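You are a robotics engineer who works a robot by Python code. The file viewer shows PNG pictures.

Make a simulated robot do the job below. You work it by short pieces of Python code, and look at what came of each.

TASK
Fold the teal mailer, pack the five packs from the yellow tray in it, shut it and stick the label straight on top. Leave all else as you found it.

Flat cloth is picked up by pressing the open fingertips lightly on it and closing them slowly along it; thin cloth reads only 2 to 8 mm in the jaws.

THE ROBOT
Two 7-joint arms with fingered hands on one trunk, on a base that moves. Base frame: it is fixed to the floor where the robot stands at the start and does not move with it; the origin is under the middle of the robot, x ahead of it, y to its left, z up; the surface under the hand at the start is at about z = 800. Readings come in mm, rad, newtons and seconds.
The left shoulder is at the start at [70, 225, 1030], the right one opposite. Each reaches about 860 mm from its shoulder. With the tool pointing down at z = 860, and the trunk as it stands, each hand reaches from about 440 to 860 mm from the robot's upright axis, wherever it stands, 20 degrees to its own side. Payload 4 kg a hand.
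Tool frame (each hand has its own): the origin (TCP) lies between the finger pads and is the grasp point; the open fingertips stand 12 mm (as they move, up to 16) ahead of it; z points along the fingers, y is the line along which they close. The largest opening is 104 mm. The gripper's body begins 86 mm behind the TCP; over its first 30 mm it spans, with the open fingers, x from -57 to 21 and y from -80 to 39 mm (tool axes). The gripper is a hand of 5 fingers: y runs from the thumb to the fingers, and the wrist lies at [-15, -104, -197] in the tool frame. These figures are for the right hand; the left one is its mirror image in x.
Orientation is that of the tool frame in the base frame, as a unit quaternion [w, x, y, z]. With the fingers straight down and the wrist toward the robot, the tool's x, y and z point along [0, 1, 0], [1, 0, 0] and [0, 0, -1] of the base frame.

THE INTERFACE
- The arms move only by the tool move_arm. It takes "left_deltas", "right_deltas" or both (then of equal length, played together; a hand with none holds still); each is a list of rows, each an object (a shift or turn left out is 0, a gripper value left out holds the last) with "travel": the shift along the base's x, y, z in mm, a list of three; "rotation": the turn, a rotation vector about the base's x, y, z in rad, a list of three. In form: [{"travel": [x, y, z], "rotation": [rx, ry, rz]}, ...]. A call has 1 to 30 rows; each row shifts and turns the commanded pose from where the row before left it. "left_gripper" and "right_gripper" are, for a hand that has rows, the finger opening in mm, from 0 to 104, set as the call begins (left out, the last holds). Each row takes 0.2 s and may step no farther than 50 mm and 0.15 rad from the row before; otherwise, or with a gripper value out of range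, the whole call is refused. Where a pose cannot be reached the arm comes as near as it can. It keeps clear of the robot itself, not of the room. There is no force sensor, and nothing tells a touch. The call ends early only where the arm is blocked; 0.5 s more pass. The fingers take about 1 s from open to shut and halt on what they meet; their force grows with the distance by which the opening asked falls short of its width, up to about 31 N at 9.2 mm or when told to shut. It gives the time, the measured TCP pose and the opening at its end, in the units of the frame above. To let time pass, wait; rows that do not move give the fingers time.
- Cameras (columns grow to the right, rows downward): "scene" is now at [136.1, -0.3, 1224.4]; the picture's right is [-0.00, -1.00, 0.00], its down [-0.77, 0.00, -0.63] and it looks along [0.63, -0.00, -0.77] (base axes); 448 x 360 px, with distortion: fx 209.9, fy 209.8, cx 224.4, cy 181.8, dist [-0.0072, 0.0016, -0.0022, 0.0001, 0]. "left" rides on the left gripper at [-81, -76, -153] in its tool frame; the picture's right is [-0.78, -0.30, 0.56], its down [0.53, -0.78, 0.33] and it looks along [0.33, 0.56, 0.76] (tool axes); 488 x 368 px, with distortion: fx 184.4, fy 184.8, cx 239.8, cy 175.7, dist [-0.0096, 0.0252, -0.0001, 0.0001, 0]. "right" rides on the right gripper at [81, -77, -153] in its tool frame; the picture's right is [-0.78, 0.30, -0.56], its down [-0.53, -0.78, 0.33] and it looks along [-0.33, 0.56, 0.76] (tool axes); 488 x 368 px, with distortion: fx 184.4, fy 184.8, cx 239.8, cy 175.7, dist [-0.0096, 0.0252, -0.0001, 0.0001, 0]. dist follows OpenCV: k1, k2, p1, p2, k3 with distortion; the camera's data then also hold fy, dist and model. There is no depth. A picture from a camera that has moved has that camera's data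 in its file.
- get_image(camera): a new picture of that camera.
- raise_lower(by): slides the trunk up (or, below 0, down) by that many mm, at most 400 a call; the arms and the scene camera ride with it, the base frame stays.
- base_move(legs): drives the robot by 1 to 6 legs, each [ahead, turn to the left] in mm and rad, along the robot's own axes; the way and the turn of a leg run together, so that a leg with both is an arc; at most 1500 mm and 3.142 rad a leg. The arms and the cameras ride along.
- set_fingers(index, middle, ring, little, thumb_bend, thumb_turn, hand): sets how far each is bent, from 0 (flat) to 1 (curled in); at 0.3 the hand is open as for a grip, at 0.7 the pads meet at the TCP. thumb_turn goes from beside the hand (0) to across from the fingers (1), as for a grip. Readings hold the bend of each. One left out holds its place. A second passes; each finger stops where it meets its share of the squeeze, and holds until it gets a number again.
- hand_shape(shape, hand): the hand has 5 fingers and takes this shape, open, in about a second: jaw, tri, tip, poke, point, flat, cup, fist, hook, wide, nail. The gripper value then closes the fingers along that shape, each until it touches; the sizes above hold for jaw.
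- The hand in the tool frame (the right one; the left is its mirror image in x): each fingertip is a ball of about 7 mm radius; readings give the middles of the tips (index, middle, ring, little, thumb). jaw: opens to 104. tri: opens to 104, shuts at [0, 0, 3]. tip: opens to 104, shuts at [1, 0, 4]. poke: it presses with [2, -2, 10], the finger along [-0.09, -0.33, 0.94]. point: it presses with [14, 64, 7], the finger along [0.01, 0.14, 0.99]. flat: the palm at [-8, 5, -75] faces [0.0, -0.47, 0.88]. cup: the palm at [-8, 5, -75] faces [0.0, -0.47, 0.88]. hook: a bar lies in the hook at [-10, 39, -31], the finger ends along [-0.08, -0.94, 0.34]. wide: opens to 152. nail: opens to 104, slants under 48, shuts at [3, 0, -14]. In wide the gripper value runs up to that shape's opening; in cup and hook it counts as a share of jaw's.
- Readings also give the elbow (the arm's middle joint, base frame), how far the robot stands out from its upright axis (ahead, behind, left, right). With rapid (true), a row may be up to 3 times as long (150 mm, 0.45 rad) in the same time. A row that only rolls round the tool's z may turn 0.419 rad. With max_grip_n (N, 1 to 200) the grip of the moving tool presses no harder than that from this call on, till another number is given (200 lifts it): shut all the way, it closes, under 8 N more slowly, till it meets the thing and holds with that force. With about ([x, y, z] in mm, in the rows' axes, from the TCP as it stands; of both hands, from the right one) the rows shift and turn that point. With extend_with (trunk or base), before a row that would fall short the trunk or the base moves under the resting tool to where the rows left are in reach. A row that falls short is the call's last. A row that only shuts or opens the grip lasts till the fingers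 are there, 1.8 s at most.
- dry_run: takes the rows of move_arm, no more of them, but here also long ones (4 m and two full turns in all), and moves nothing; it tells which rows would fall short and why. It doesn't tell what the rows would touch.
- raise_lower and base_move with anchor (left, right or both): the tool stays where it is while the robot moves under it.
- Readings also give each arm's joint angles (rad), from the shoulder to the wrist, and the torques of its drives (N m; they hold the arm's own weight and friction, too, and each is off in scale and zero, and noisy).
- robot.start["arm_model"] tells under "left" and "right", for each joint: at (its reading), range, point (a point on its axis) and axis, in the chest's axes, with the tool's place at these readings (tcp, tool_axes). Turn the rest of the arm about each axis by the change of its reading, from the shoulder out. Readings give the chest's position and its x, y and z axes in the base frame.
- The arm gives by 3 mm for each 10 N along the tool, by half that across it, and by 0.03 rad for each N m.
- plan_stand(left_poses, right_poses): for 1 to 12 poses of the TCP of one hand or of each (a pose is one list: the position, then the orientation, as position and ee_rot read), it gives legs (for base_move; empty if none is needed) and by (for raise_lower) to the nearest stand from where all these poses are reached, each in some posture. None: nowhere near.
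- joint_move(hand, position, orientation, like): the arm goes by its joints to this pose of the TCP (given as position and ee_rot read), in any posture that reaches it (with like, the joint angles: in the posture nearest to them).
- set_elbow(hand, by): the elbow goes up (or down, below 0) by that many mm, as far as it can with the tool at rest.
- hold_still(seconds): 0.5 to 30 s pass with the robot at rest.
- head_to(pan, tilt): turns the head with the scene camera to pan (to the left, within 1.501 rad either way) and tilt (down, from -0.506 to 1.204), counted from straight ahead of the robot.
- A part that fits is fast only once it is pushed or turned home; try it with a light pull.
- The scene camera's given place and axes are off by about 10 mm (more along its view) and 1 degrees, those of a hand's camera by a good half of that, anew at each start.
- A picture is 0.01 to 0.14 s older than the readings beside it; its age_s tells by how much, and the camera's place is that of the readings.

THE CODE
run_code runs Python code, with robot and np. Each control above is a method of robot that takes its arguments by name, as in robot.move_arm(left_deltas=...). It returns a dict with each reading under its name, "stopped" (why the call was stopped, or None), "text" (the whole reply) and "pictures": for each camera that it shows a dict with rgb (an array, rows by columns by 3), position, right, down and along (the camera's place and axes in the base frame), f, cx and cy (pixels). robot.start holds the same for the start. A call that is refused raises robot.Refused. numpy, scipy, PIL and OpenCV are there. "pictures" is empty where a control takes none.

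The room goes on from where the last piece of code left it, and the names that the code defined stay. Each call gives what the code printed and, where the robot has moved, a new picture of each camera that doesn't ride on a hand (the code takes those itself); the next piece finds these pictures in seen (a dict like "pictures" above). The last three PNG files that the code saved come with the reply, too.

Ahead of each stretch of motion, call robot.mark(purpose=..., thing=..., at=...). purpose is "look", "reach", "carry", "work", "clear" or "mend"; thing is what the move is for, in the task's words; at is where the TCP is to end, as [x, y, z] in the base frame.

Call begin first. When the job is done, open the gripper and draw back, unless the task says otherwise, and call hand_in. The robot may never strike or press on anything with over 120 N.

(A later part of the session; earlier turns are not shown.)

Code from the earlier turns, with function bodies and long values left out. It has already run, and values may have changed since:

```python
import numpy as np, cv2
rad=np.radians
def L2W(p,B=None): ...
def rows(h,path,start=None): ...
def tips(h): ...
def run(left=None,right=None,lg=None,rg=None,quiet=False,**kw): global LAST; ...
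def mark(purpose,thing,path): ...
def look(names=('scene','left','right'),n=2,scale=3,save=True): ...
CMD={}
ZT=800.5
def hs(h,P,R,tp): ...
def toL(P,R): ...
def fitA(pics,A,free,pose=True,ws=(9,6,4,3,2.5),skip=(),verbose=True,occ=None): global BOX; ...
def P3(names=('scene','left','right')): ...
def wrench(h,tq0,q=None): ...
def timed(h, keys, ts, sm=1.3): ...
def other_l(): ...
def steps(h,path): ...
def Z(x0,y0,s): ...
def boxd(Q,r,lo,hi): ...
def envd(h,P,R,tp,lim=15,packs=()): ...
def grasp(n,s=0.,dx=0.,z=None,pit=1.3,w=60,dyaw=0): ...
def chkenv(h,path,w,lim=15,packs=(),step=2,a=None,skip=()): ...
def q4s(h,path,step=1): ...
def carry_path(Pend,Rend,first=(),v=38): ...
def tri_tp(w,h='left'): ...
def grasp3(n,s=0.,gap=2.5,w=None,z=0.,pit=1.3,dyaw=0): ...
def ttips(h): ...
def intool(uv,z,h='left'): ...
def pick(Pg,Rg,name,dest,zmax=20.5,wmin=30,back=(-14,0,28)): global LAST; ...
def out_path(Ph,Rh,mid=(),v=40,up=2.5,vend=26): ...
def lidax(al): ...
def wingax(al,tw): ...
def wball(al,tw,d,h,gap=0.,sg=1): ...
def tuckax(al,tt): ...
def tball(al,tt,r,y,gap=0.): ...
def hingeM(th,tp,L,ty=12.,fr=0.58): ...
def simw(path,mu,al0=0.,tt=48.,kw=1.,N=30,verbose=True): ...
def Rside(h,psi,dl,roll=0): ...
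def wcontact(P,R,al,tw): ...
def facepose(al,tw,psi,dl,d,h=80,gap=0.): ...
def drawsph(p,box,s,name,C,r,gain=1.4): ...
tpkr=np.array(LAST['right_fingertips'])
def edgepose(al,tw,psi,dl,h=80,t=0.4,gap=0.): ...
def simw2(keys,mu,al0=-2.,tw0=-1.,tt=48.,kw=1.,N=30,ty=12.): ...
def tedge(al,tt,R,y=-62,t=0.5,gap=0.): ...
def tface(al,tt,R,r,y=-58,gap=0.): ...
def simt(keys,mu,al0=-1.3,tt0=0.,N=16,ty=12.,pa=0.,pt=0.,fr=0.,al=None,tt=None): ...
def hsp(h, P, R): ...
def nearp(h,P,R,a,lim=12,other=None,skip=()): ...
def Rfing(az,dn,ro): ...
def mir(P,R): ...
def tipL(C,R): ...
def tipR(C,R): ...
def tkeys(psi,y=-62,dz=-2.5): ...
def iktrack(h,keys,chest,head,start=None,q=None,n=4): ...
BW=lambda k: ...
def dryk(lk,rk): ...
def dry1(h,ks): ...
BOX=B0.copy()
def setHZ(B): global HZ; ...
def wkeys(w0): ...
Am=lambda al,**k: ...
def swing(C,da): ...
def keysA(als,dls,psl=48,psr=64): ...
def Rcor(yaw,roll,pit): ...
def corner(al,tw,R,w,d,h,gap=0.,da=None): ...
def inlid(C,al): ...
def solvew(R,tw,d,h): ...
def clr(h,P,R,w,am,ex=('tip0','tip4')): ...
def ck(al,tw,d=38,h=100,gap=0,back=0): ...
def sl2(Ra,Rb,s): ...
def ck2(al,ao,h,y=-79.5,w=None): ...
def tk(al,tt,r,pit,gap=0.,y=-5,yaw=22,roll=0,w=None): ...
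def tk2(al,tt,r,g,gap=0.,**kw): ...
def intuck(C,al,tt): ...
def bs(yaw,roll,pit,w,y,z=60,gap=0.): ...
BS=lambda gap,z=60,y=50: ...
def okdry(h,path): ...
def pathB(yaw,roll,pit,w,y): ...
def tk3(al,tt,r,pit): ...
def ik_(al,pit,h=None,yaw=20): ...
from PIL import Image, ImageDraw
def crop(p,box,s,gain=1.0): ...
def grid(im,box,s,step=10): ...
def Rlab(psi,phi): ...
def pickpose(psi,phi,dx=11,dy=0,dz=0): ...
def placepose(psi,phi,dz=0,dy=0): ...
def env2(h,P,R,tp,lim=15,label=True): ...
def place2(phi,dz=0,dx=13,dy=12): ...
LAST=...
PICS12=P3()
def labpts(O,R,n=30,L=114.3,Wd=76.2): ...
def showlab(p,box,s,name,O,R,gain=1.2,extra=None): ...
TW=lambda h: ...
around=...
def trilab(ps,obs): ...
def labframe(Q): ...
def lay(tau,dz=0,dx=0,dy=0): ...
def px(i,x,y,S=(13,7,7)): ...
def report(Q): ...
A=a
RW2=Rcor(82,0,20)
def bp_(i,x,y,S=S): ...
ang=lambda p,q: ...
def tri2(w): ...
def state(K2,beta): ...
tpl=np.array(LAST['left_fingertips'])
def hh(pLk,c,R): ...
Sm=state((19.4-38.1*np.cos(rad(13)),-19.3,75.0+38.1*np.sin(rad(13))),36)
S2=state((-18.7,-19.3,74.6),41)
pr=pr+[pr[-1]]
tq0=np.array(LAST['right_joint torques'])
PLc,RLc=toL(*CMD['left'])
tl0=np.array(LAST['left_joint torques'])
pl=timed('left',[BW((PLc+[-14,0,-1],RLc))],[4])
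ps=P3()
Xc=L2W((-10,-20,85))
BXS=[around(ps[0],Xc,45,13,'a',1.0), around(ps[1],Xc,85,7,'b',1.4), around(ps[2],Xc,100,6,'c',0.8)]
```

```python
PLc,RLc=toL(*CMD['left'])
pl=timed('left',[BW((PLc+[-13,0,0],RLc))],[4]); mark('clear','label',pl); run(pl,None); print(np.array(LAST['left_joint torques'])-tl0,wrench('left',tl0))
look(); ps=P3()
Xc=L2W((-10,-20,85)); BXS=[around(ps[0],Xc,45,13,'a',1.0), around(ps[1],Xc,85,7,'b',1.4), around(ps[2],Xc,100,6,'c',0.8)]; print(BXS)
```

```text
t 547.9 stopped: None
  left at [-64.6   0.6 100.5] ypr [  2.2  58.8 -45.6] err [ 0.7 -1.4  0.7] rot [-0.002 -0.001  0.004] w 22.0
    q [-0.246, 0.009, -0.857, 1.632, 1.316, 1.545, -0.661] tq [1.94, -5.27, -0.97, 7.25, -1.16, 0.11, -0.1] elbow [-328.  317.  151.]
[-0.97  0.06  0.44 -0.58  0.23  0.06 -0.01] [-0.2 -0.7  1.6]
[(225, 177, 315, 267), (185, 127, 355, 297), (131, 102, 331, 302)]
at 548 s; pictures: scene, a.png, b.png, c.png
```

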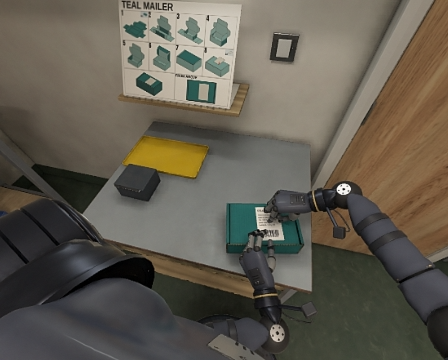

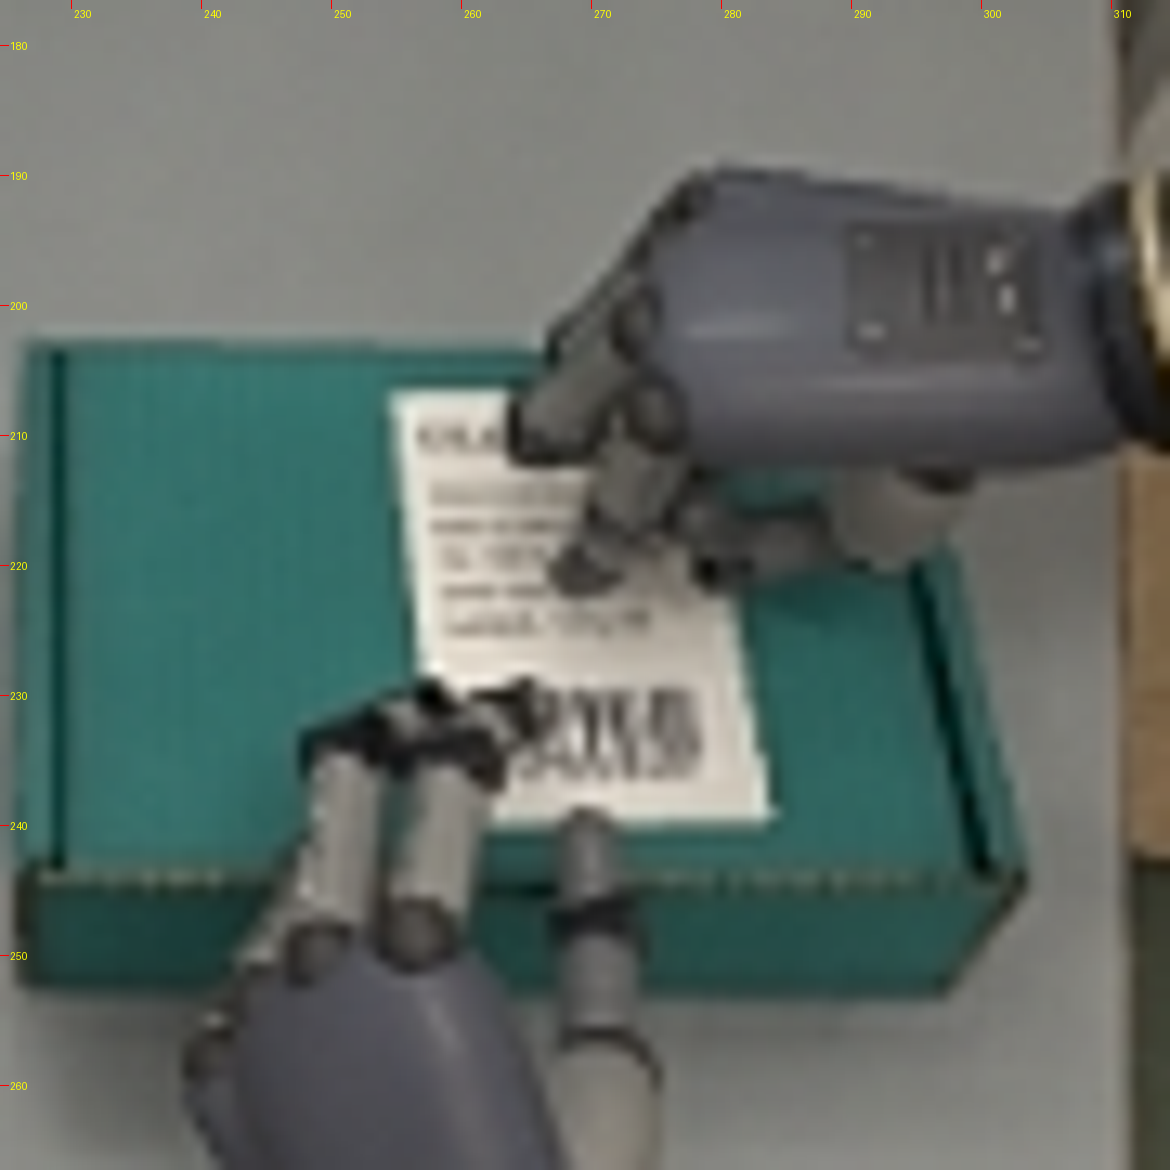

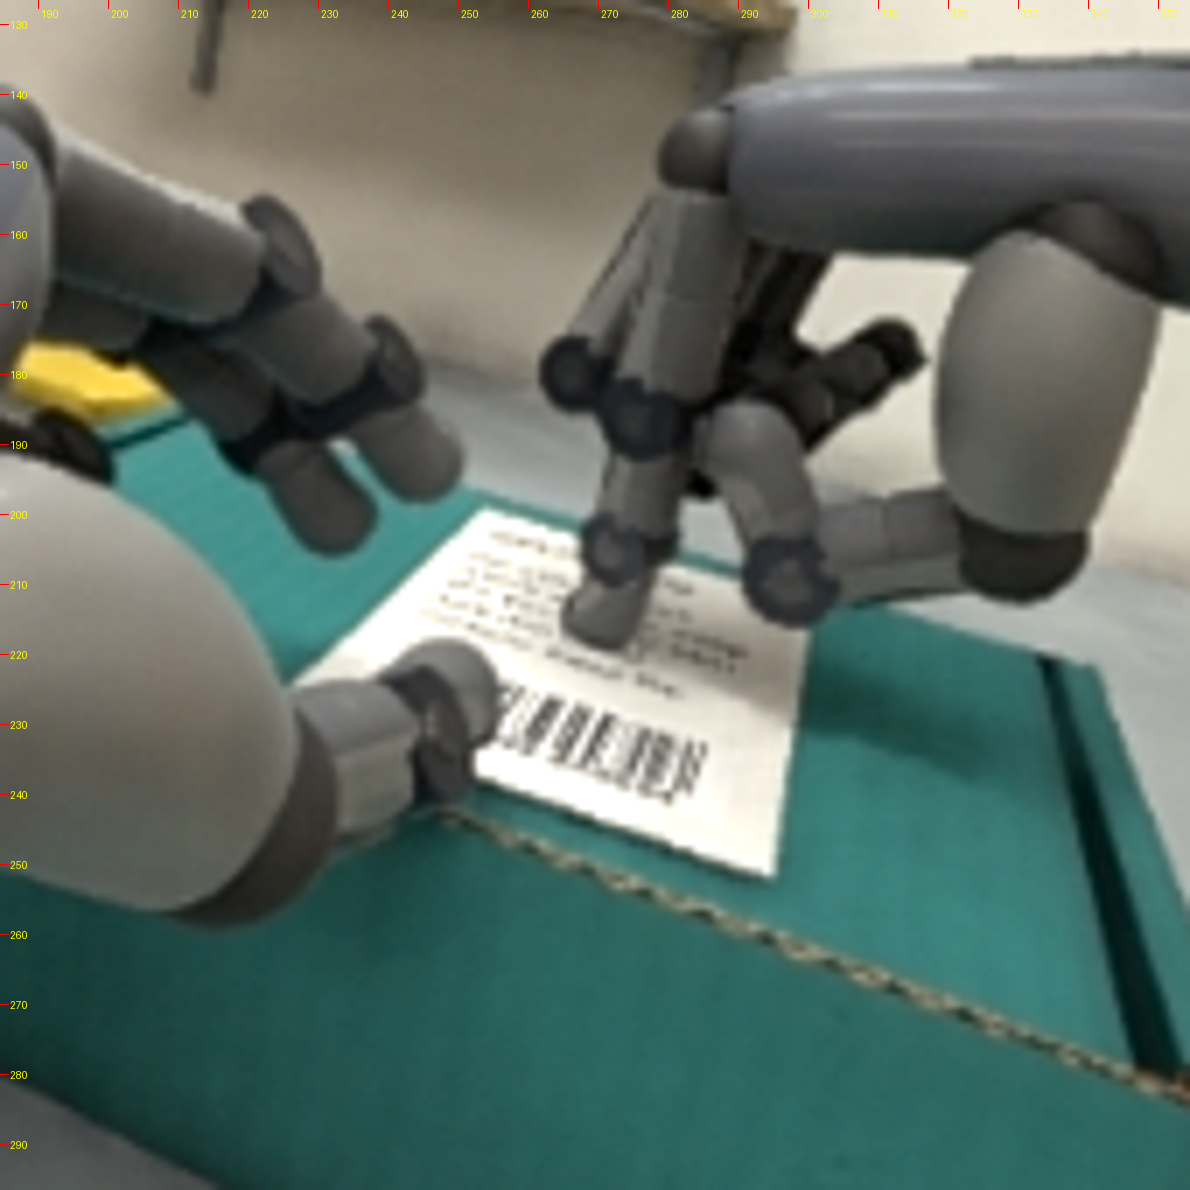

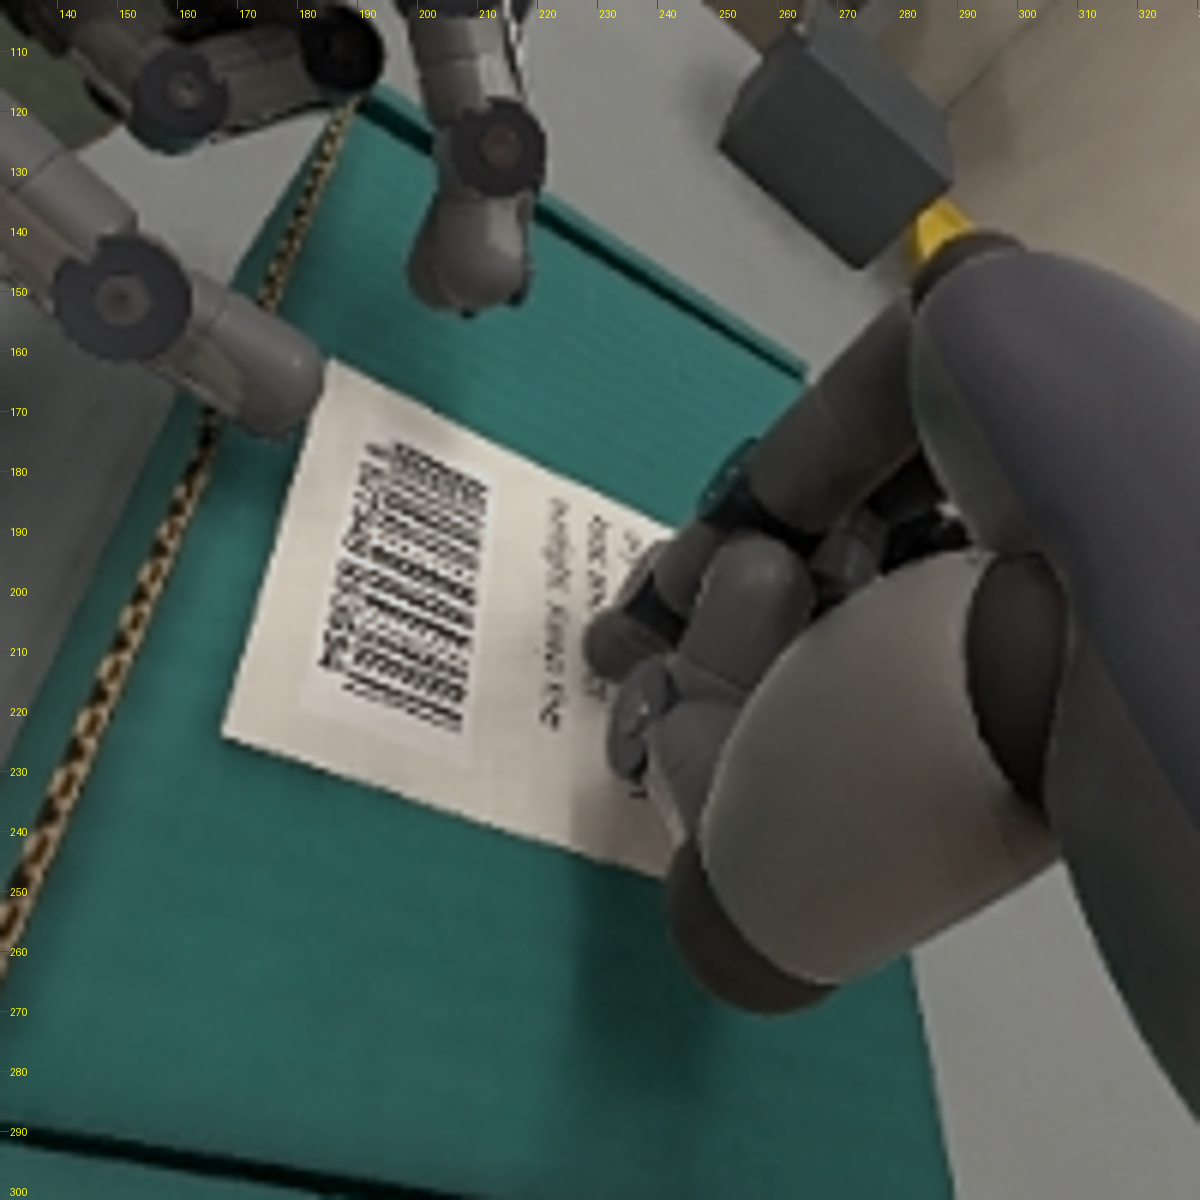

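```python
a=fitA(ps,A,['lid']); A=a; print(BOX)
PLc,RLc=toL(*CMD['left']); Rend=Rlab(-35,32)
lk=[(PLc+[-10,8,16],RLc),(np.array([-90,80,160.]),sl2(RLc,Rend,0.4)),(np.array([-105,250,195.]),Rend)]
def taps(pts,t0=0,first=2.6):
    ks=[];ts=[];t=t0; c=toL(*CMD['right']); c=c[0]+c[1]@tpkr[0]
    for n,(x,y) in enumerate(pts):
        zc=72.8+0.033*x; d=np.hypot(x-c[0],y-c[1])
        t+=1.3; ks.append((c[0]+(x-c[0])*0.08,c[1]+(y-c[1])*0.08,89)); ts.append(t)
        t+=(first if n==0 else max(1.3,d/24)); ks.append((x-(x-c[0])*0.08,y-(y-c[1])*0.08,89)); ts.append(t)
        t+=1.7; ks.append((x,y,zc)); ts.append(t); t+=1.6; ks.append((x,y,zc)); ts.append(t); c=np.array([x,y,zc])
    return timed('right',[BW(tipR(k,RW2)) for k in ks],ts,sm=1.0)
pr=taps([(-39,-19),(-39,6),(0,6),(37.5,6)],first=3.5); pl=timed('left',[BW(k) for k in lk],[1.5,5,11]); pl=pl+[pl[-1]]*(len(pr)-len(pl)); print(len(pr),steps('left',pl),steps('right',pr))
m=[]
for l,r_ in zip(pl,pr):
    o=hs('left',*l,tri_tp(60,'left')); C,r,nm=hsp('right',*r_); m.append(round((np.linalg.norm(C[:,None]-o[0][None],axis=2)-r[:,None]-o[1][None]).min()))
print(m[:12],[env2('left',*l,tri_tp(min(60,20+20*i),'left'),12,False) for i,l in enumerate(pl[:12])])
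r=robot.dry_run(left_deltas=rows('left',pl),right_deltas=rows('right',pr)); print(' | '.join(l for l in r['text'].split('\n') if 'fingertips at' not in l)[:420])
```

```text
shift [-4.7 -0.1 -0.3] {'lid': '90.5(0.1)'} n [274, 148, 251] rms 0.56
[ 488.338 -134.197  800.5      0.063]
28 (29.0, 0.083) (19.0, 0.003)
[38, 44, 52, 63, 79, 99, 123, 151, 178, 201, 215, 228] [['box~tip4 9.4'], [], [], [], [], [], [], [], [], [], [], []]
every row is in reach
at 548 s; pictures: scene
```

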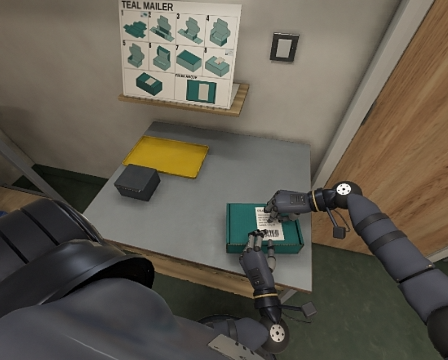

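```python
zz=ZT+74
print([bp_(2,330,358).round(1),bp_(2,221,737).round(1),bp_(0,388,393).round(1),bp_(0,776,820).round(1),bp_(1,483,507).round(1),bp_(1,776,877).round(1)])
mark('work','label',pr); run(pl,pr); print(tips('right')[0])
look(); ps=P3()
Xc=L2W((0,-20,80)); BXS=[around(ps[0],Xc,45,13,'a',1.0), around(ps[2],Xc,100,6,'c',0.8)]
```

```text
[array([-58.3,  16.1,  74. ]), array([-56.9, -59.2,  74. ]), array([59.1, 22.7, 74. ]), array([-55.4, -57.7,  74. ]), array([61.7, 22.8, 74. ]), array([-57.3, -58.5,  74. ])]
t 554.0 stopped: None
  left at [-104.3  248.9  195.8] ypr [-30.6  62.9 -17.7] err [ 0.7 -1.1  0.8] rot [-0.     0.001  0.001] w 21.7
    q [-0.892, 1.194, -0.831, 2.295, 1.187, 1.62, -0.658] tq [-4.73, 8.59, 0.13, 6.37, -1.04, 0.69, -0.12] elbow [-185.  595.  377.]
  right at [39.9  3.1 83.2] ypr [82.4 20.5  0.3] err [ 0.6 -1.5  6. ] rot [0.01  0.003 0.006] w 0.0
    q [0.913, 0.012, -1.126, 0.918, 1.806, -1.204, -1.456] tq [15.83, -3.32, 1.71, 2.36, 0.02, 0.56, -0.37] elbow [-267. -221.  278.]
[38.16   5.032 79.568]
at 554 s; pictures: scene, right.png, a.png, c.png
```

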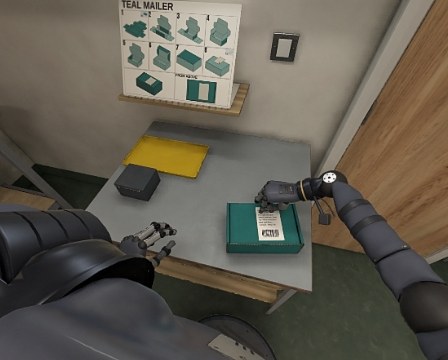

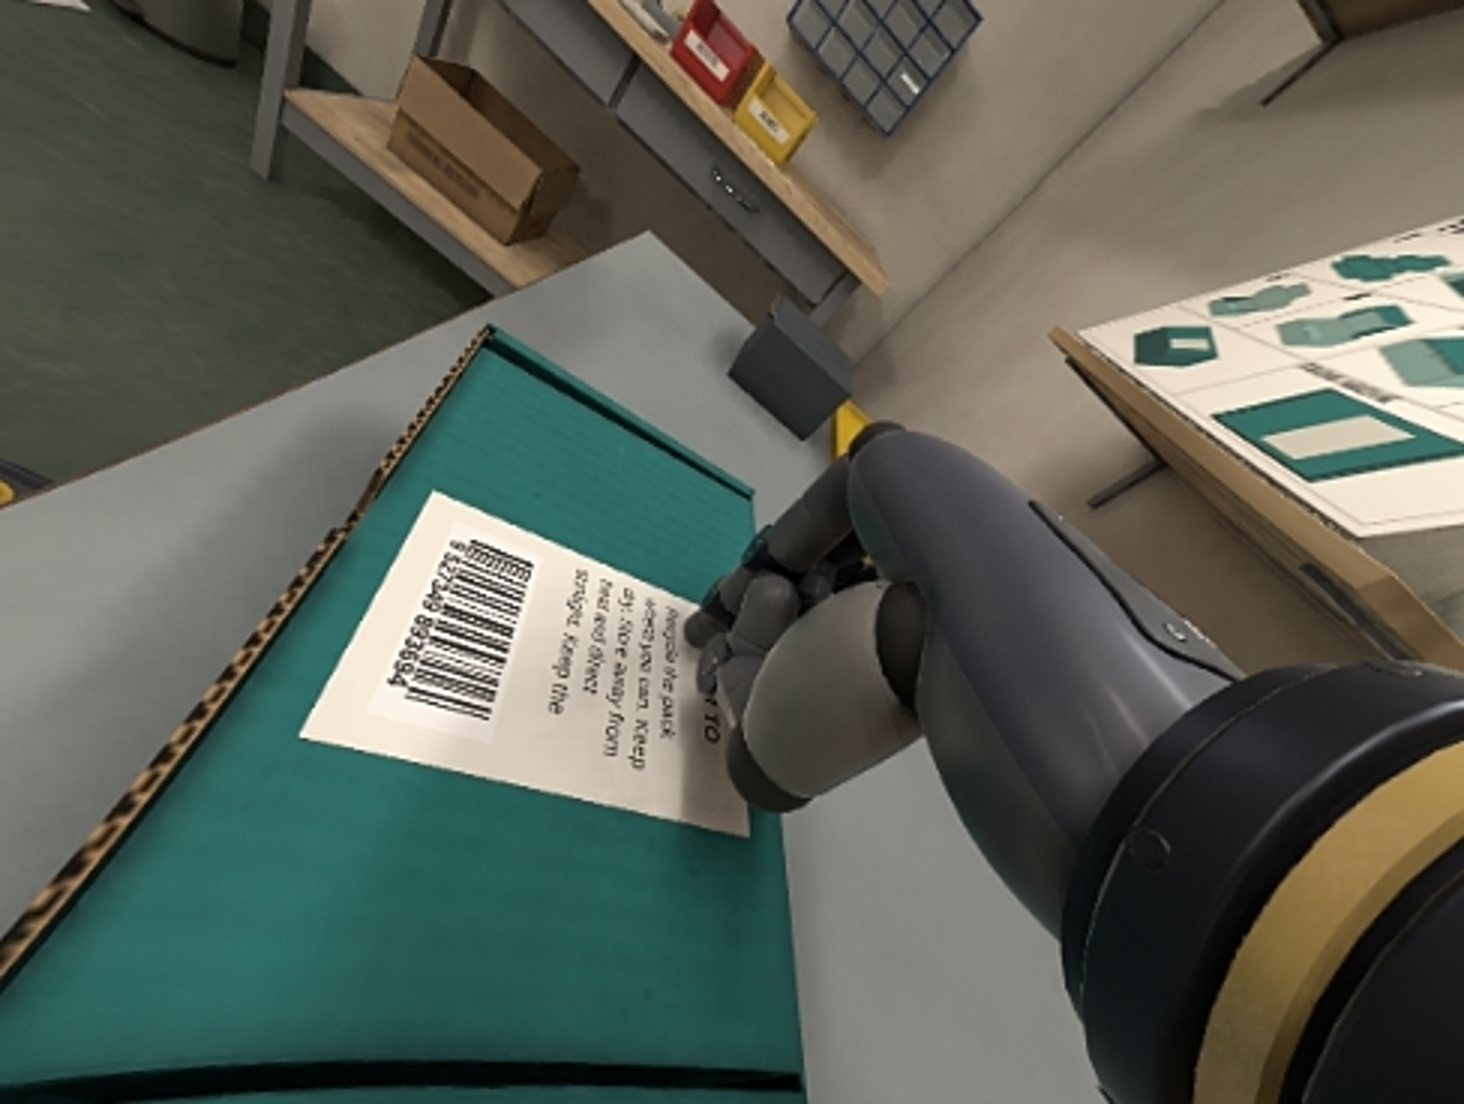

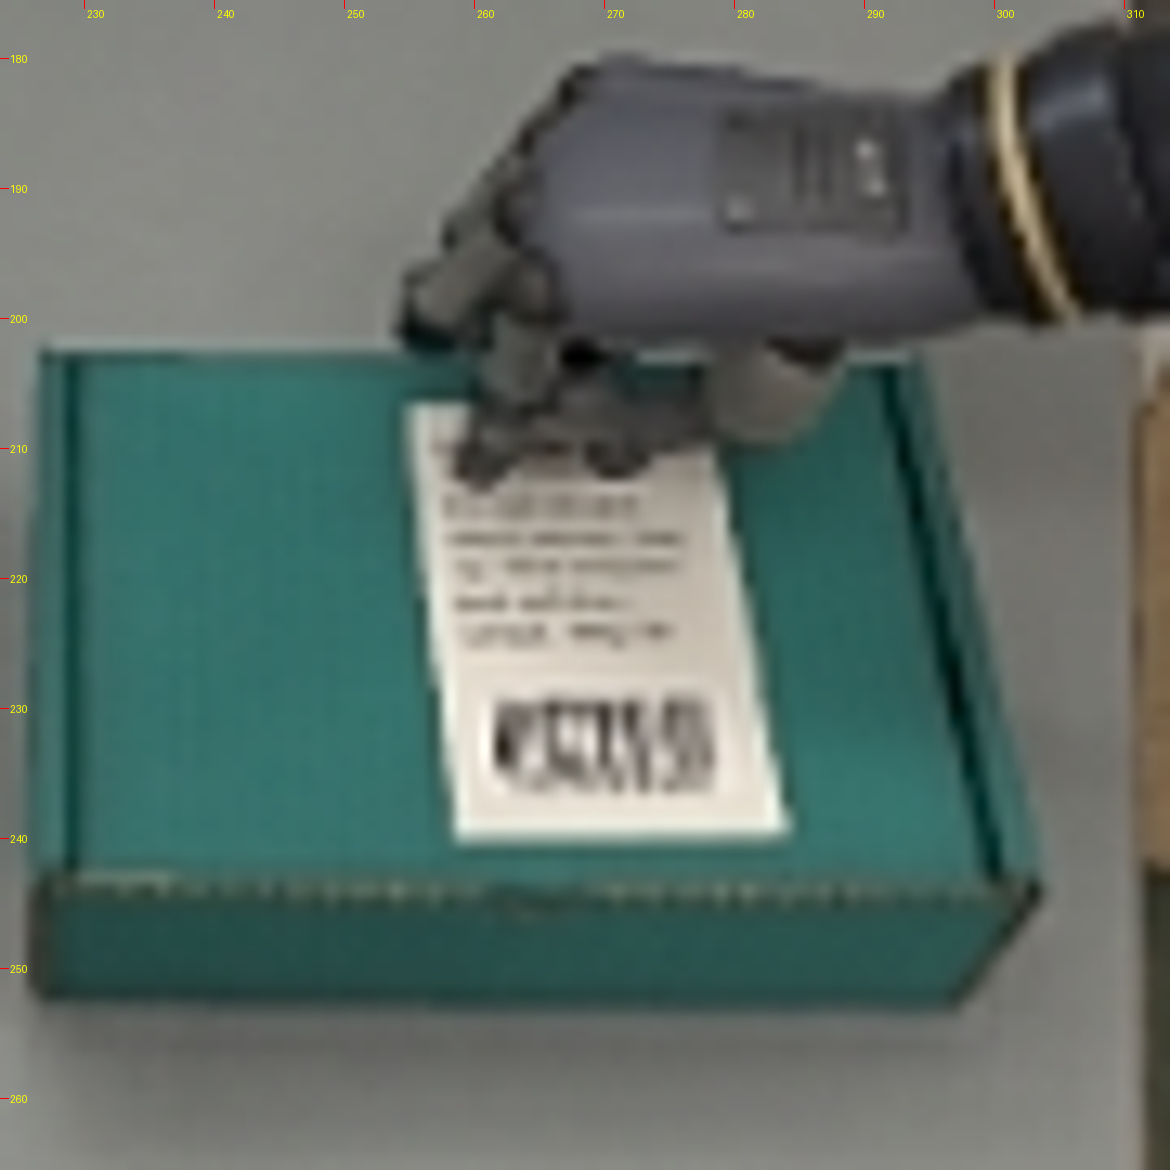

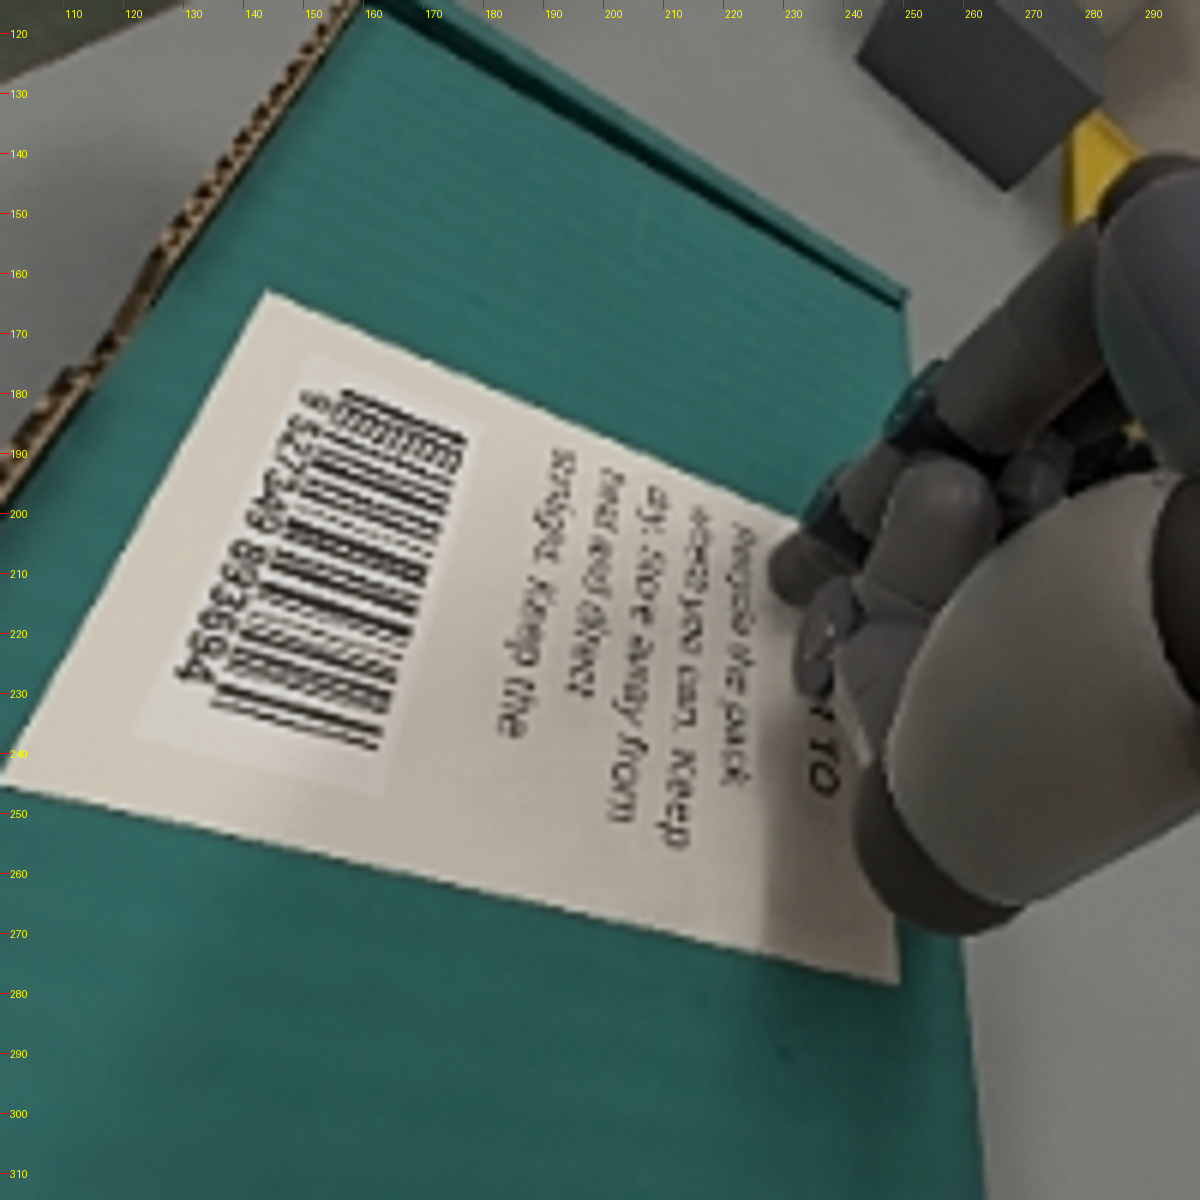

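```python
pr=taps([(37.5,-42),(0,-43),(-39,-44)],first=2.0); print(len(pr),steps('right',pr),okdry('right',pr))
mark('work','label',pr); run(None,pr); print(tips('right')[0])
PRc,RRc=toL(*CMD['right']); RE=Rcor(50,0,28)
pr=timed('right',[BW((PRc+[0,-3,30],RRc)),BW((np.array([-45,-115,165.]),sl2(RRc,RE,0.5))),BW((np.array([-50,-190,215.]),RE))],[2,5.5,9]); pl=[CMD['left']]*len(pr)
r=robot.dry_run(left_deltas=rows('left',pl),right_deltas=rows('right',pr)); ok='every row is in reach' in r['text']; print(ok,steps('right',pr),env2('left',*CMD['left'],tri_tp(80,'left'),40,False))
if ok:
    mark('clear','mailer',pr); run(pl,pr,lg=80)
    look(); ps=P3(); a=fitA(ps,A,['lid','B','F'])
    Xc=L2W((0,0,60)); BXS=[around(ps[0],Xc,50,12,'a',1.0), around(ps[1],Xc,110,5,'b',1.3), around(ps[2],Xc,110,5,'c',0.9)]
```

```text
20 (19.2, 0.0) True
t 558.2 stopped: None
  right at [-35.4 -46.8  80.6] ypr [82.1 20.4  0.2] err [ 1.7 -1.3  5.9] rot [0.007 0.002 0.002] w 0.0
    q [0.813, 0.307, -1.127, 1.302, 1.819, -1.183, -1.377] tq [12.8, 0.12, 1.41, 2.23, -0.14, -0.02, -0.2] elbow [-343. -290.  257.]
[-37.296 -44.782  78.578]
True (25.8, 0.082) []
t 561.4 stopped: None
  left at [-105.2  248.8  195.9] ypr [-30.5  62.7 -17.8] err [-0.2 -1.2  0.9] rot [0.    0.004 0.002] w 76.7
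    q [-0.867, 1.199, -0.862, 2.295, 1.189, 1.632, -0.665] tq [-4.92, 8.44, -0.03, 6.24, -1.08, 0.76, -0.12] elbow [-180.  595.  379.]
  right at [ -47.4 -191.4  216.1] ypr [50.  28.   0.4] err [ 2.6 -1.4  1.1] rot [0.005 0.006 0.   ] w 0.0
    q [0.771, 0.77, -0.871, 1.724, 1.899, -0.911, -0.962] tq [15.76, 3.27, 4.3, 3.56, 0.75, 0.45, -0.05] elbow [-464. -375.  309.]
shift [ 0.4  3.3 -0.1] {'lid': '91.5(0.4)', 'B': '89.6(0.3)', 'F': '91.8(0.2)'} n [388, 260, 347] rms 0.57
at 561 s; pictures: scene, a.png, b.png, c.png
```

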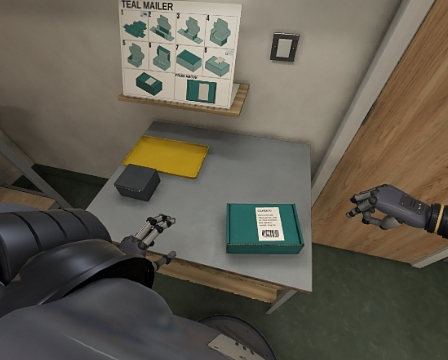

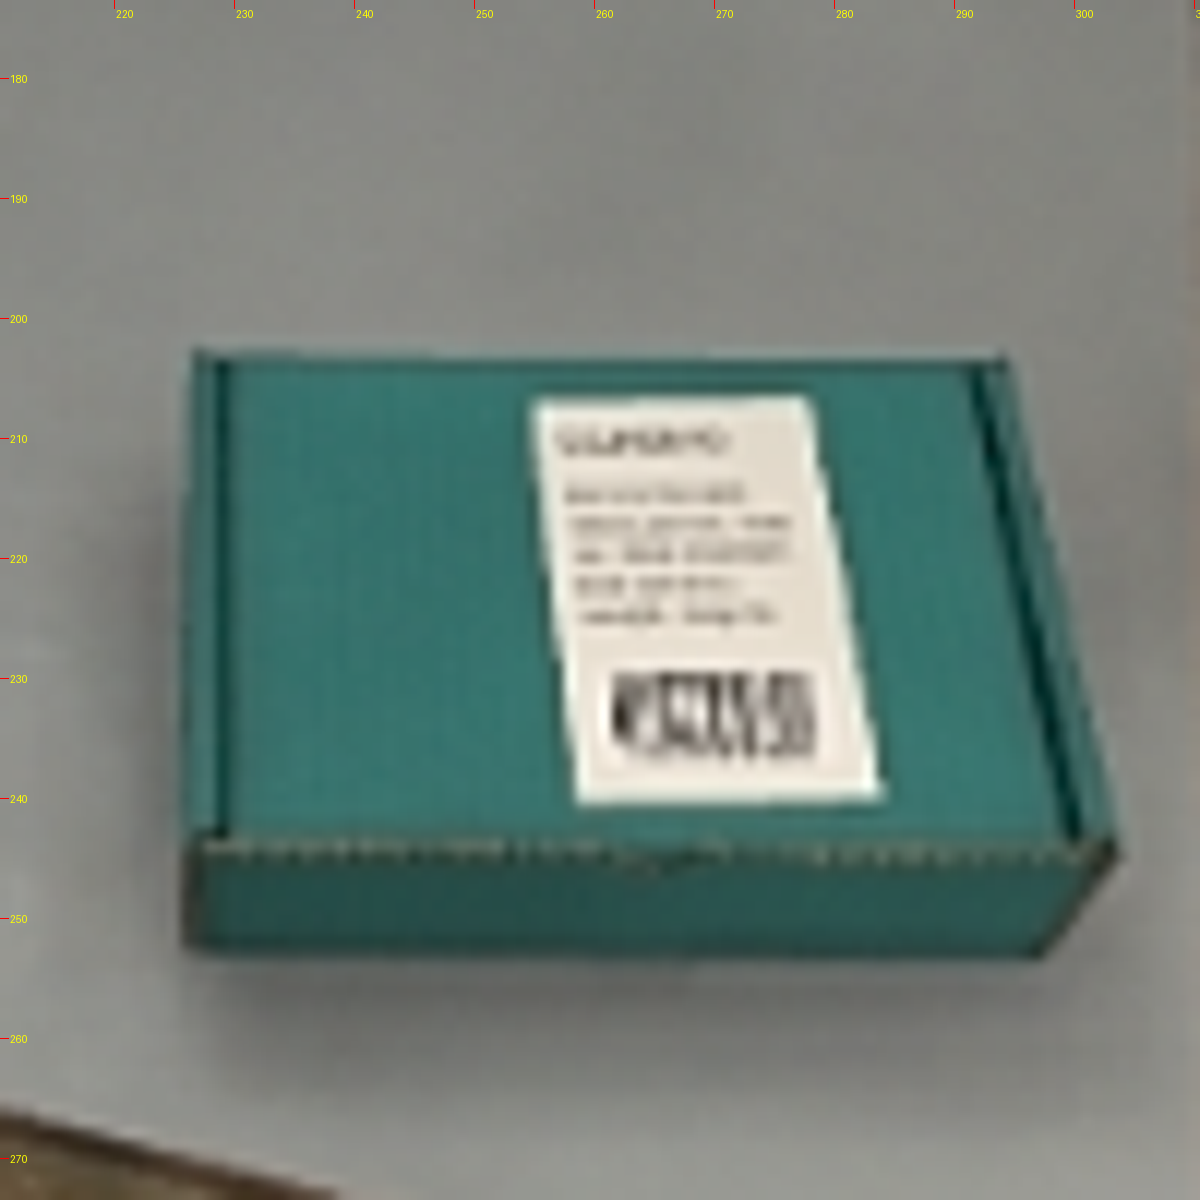

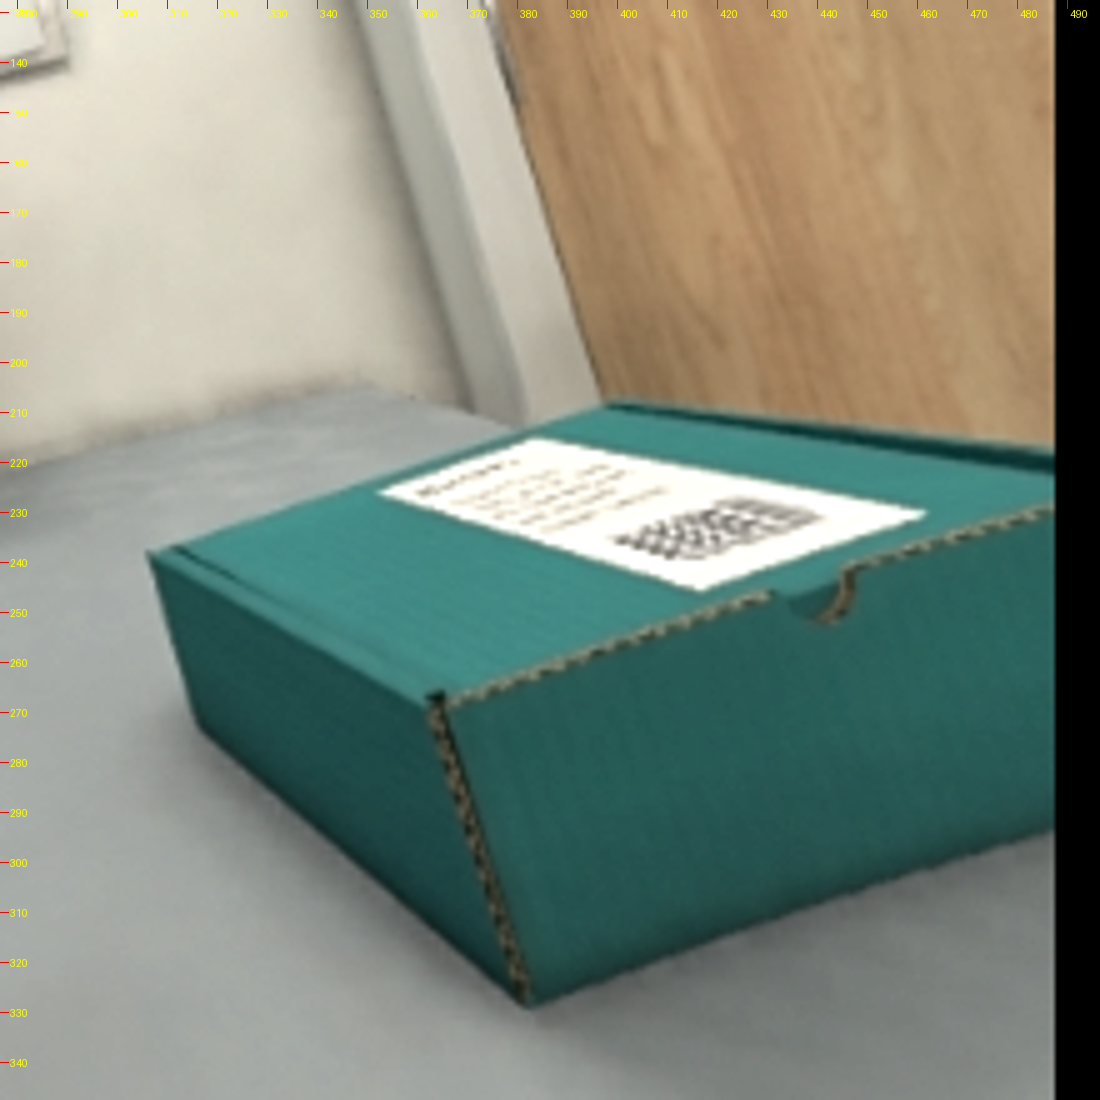

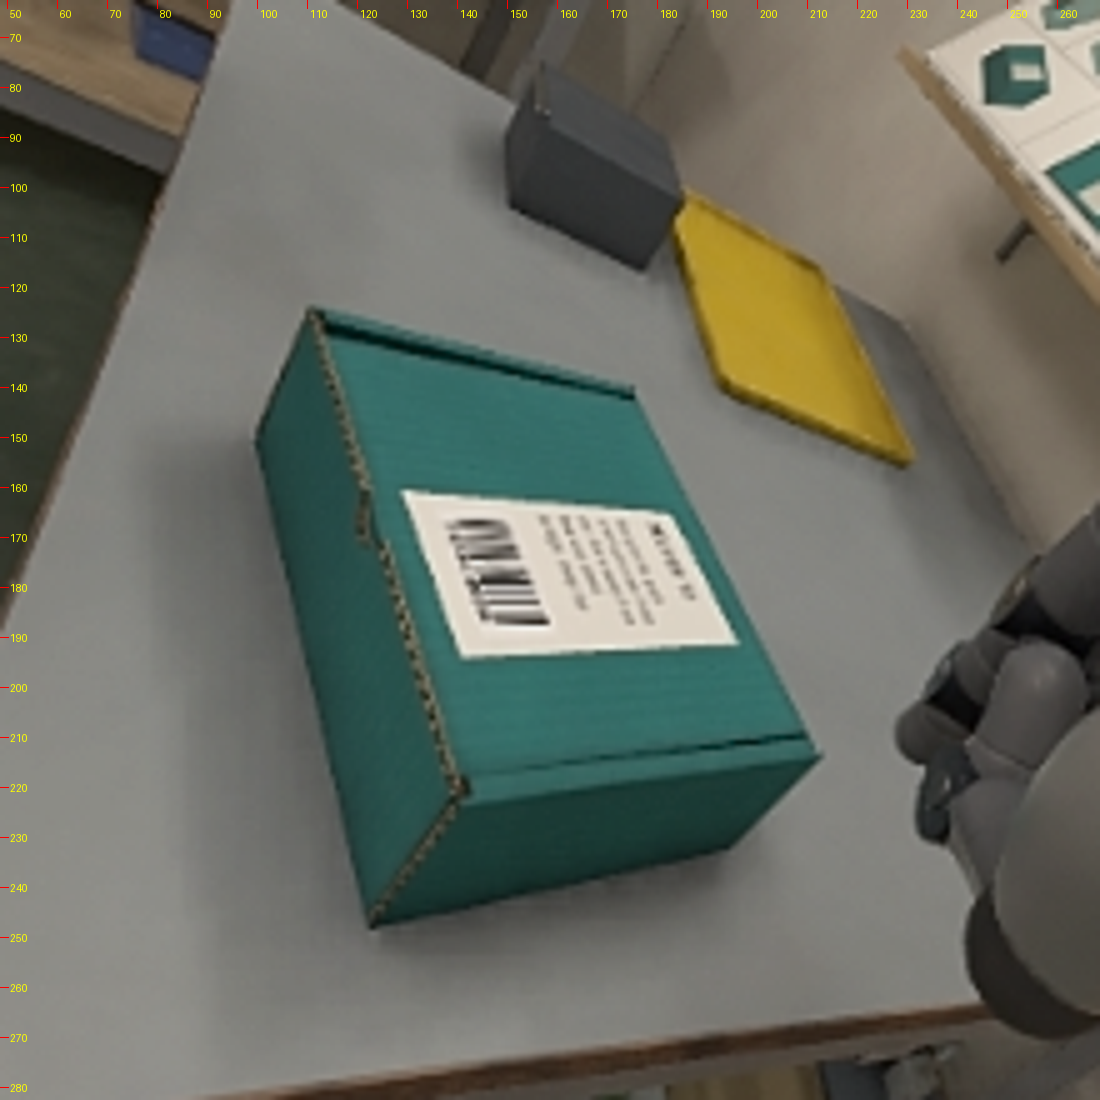

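```python
S=(12,5,5); zz=ZT+74.3
for i,cs in ((0,[(530,399),(810,394),(886,802),(577,806)]),(2,[(672,514),(740,644),(462,659),(400,490)])):
    c=np.array([bp_(i,*p,S) for p in cs]); print(c[:,:2].round(1).tolist(),'centre',c.mean(0).round(1),'long sides %.1f %.1f'%(np.degrees(np.arctan2(*(c[0]-c[3])[1::-1])),np.degrees(np.arctan2(*(c[1]-c[2])[1::-1]))),'short %.1f %.1f'%(ang(c[0],c[1]),ang(c[3],c[2])))
robot.mark(purpose='clear',thing='mailer',at=[float(v) for v in CMD['right'][0]])
LAST=robot.hand_shape(shape='jaw',hand='right')
look(); ps=P3(); a=fitA(ps,a,['lid','B','F'])
b=(100,120,330,290); im=Image.new('RGB',(1380,510)); im.paste(crop(PICS12[0],b,3),(0,0)); im.paste(crop(ps[0],b,3),(690,0)); im.save('a.png')
```

```text
[[59.0, 18.9], [61.6, -58.8], [-57.4, -60.6], [-59.4, 15.9]] centre [  1.  -21.2  74.3] long sides 1.4 0.9 short 1.9 1.5
[[57.7, 19.8], [59.5, -57.0], [-58.1, -64.0], [-60.4, 12.4]] centre [ -0.3 -22.2  74.3] long sides 3.6 3.4 short 1.4 1.7
shift [0.  0.1 0. ] {'lid': '91.2(0.4)', 'B': '89.7(0.3)', 'F': '91.8(0.2)'} n [406, 275, 346] rms 0.58
at 563 s; pictures: scene, left.png, right.png, a.png
```

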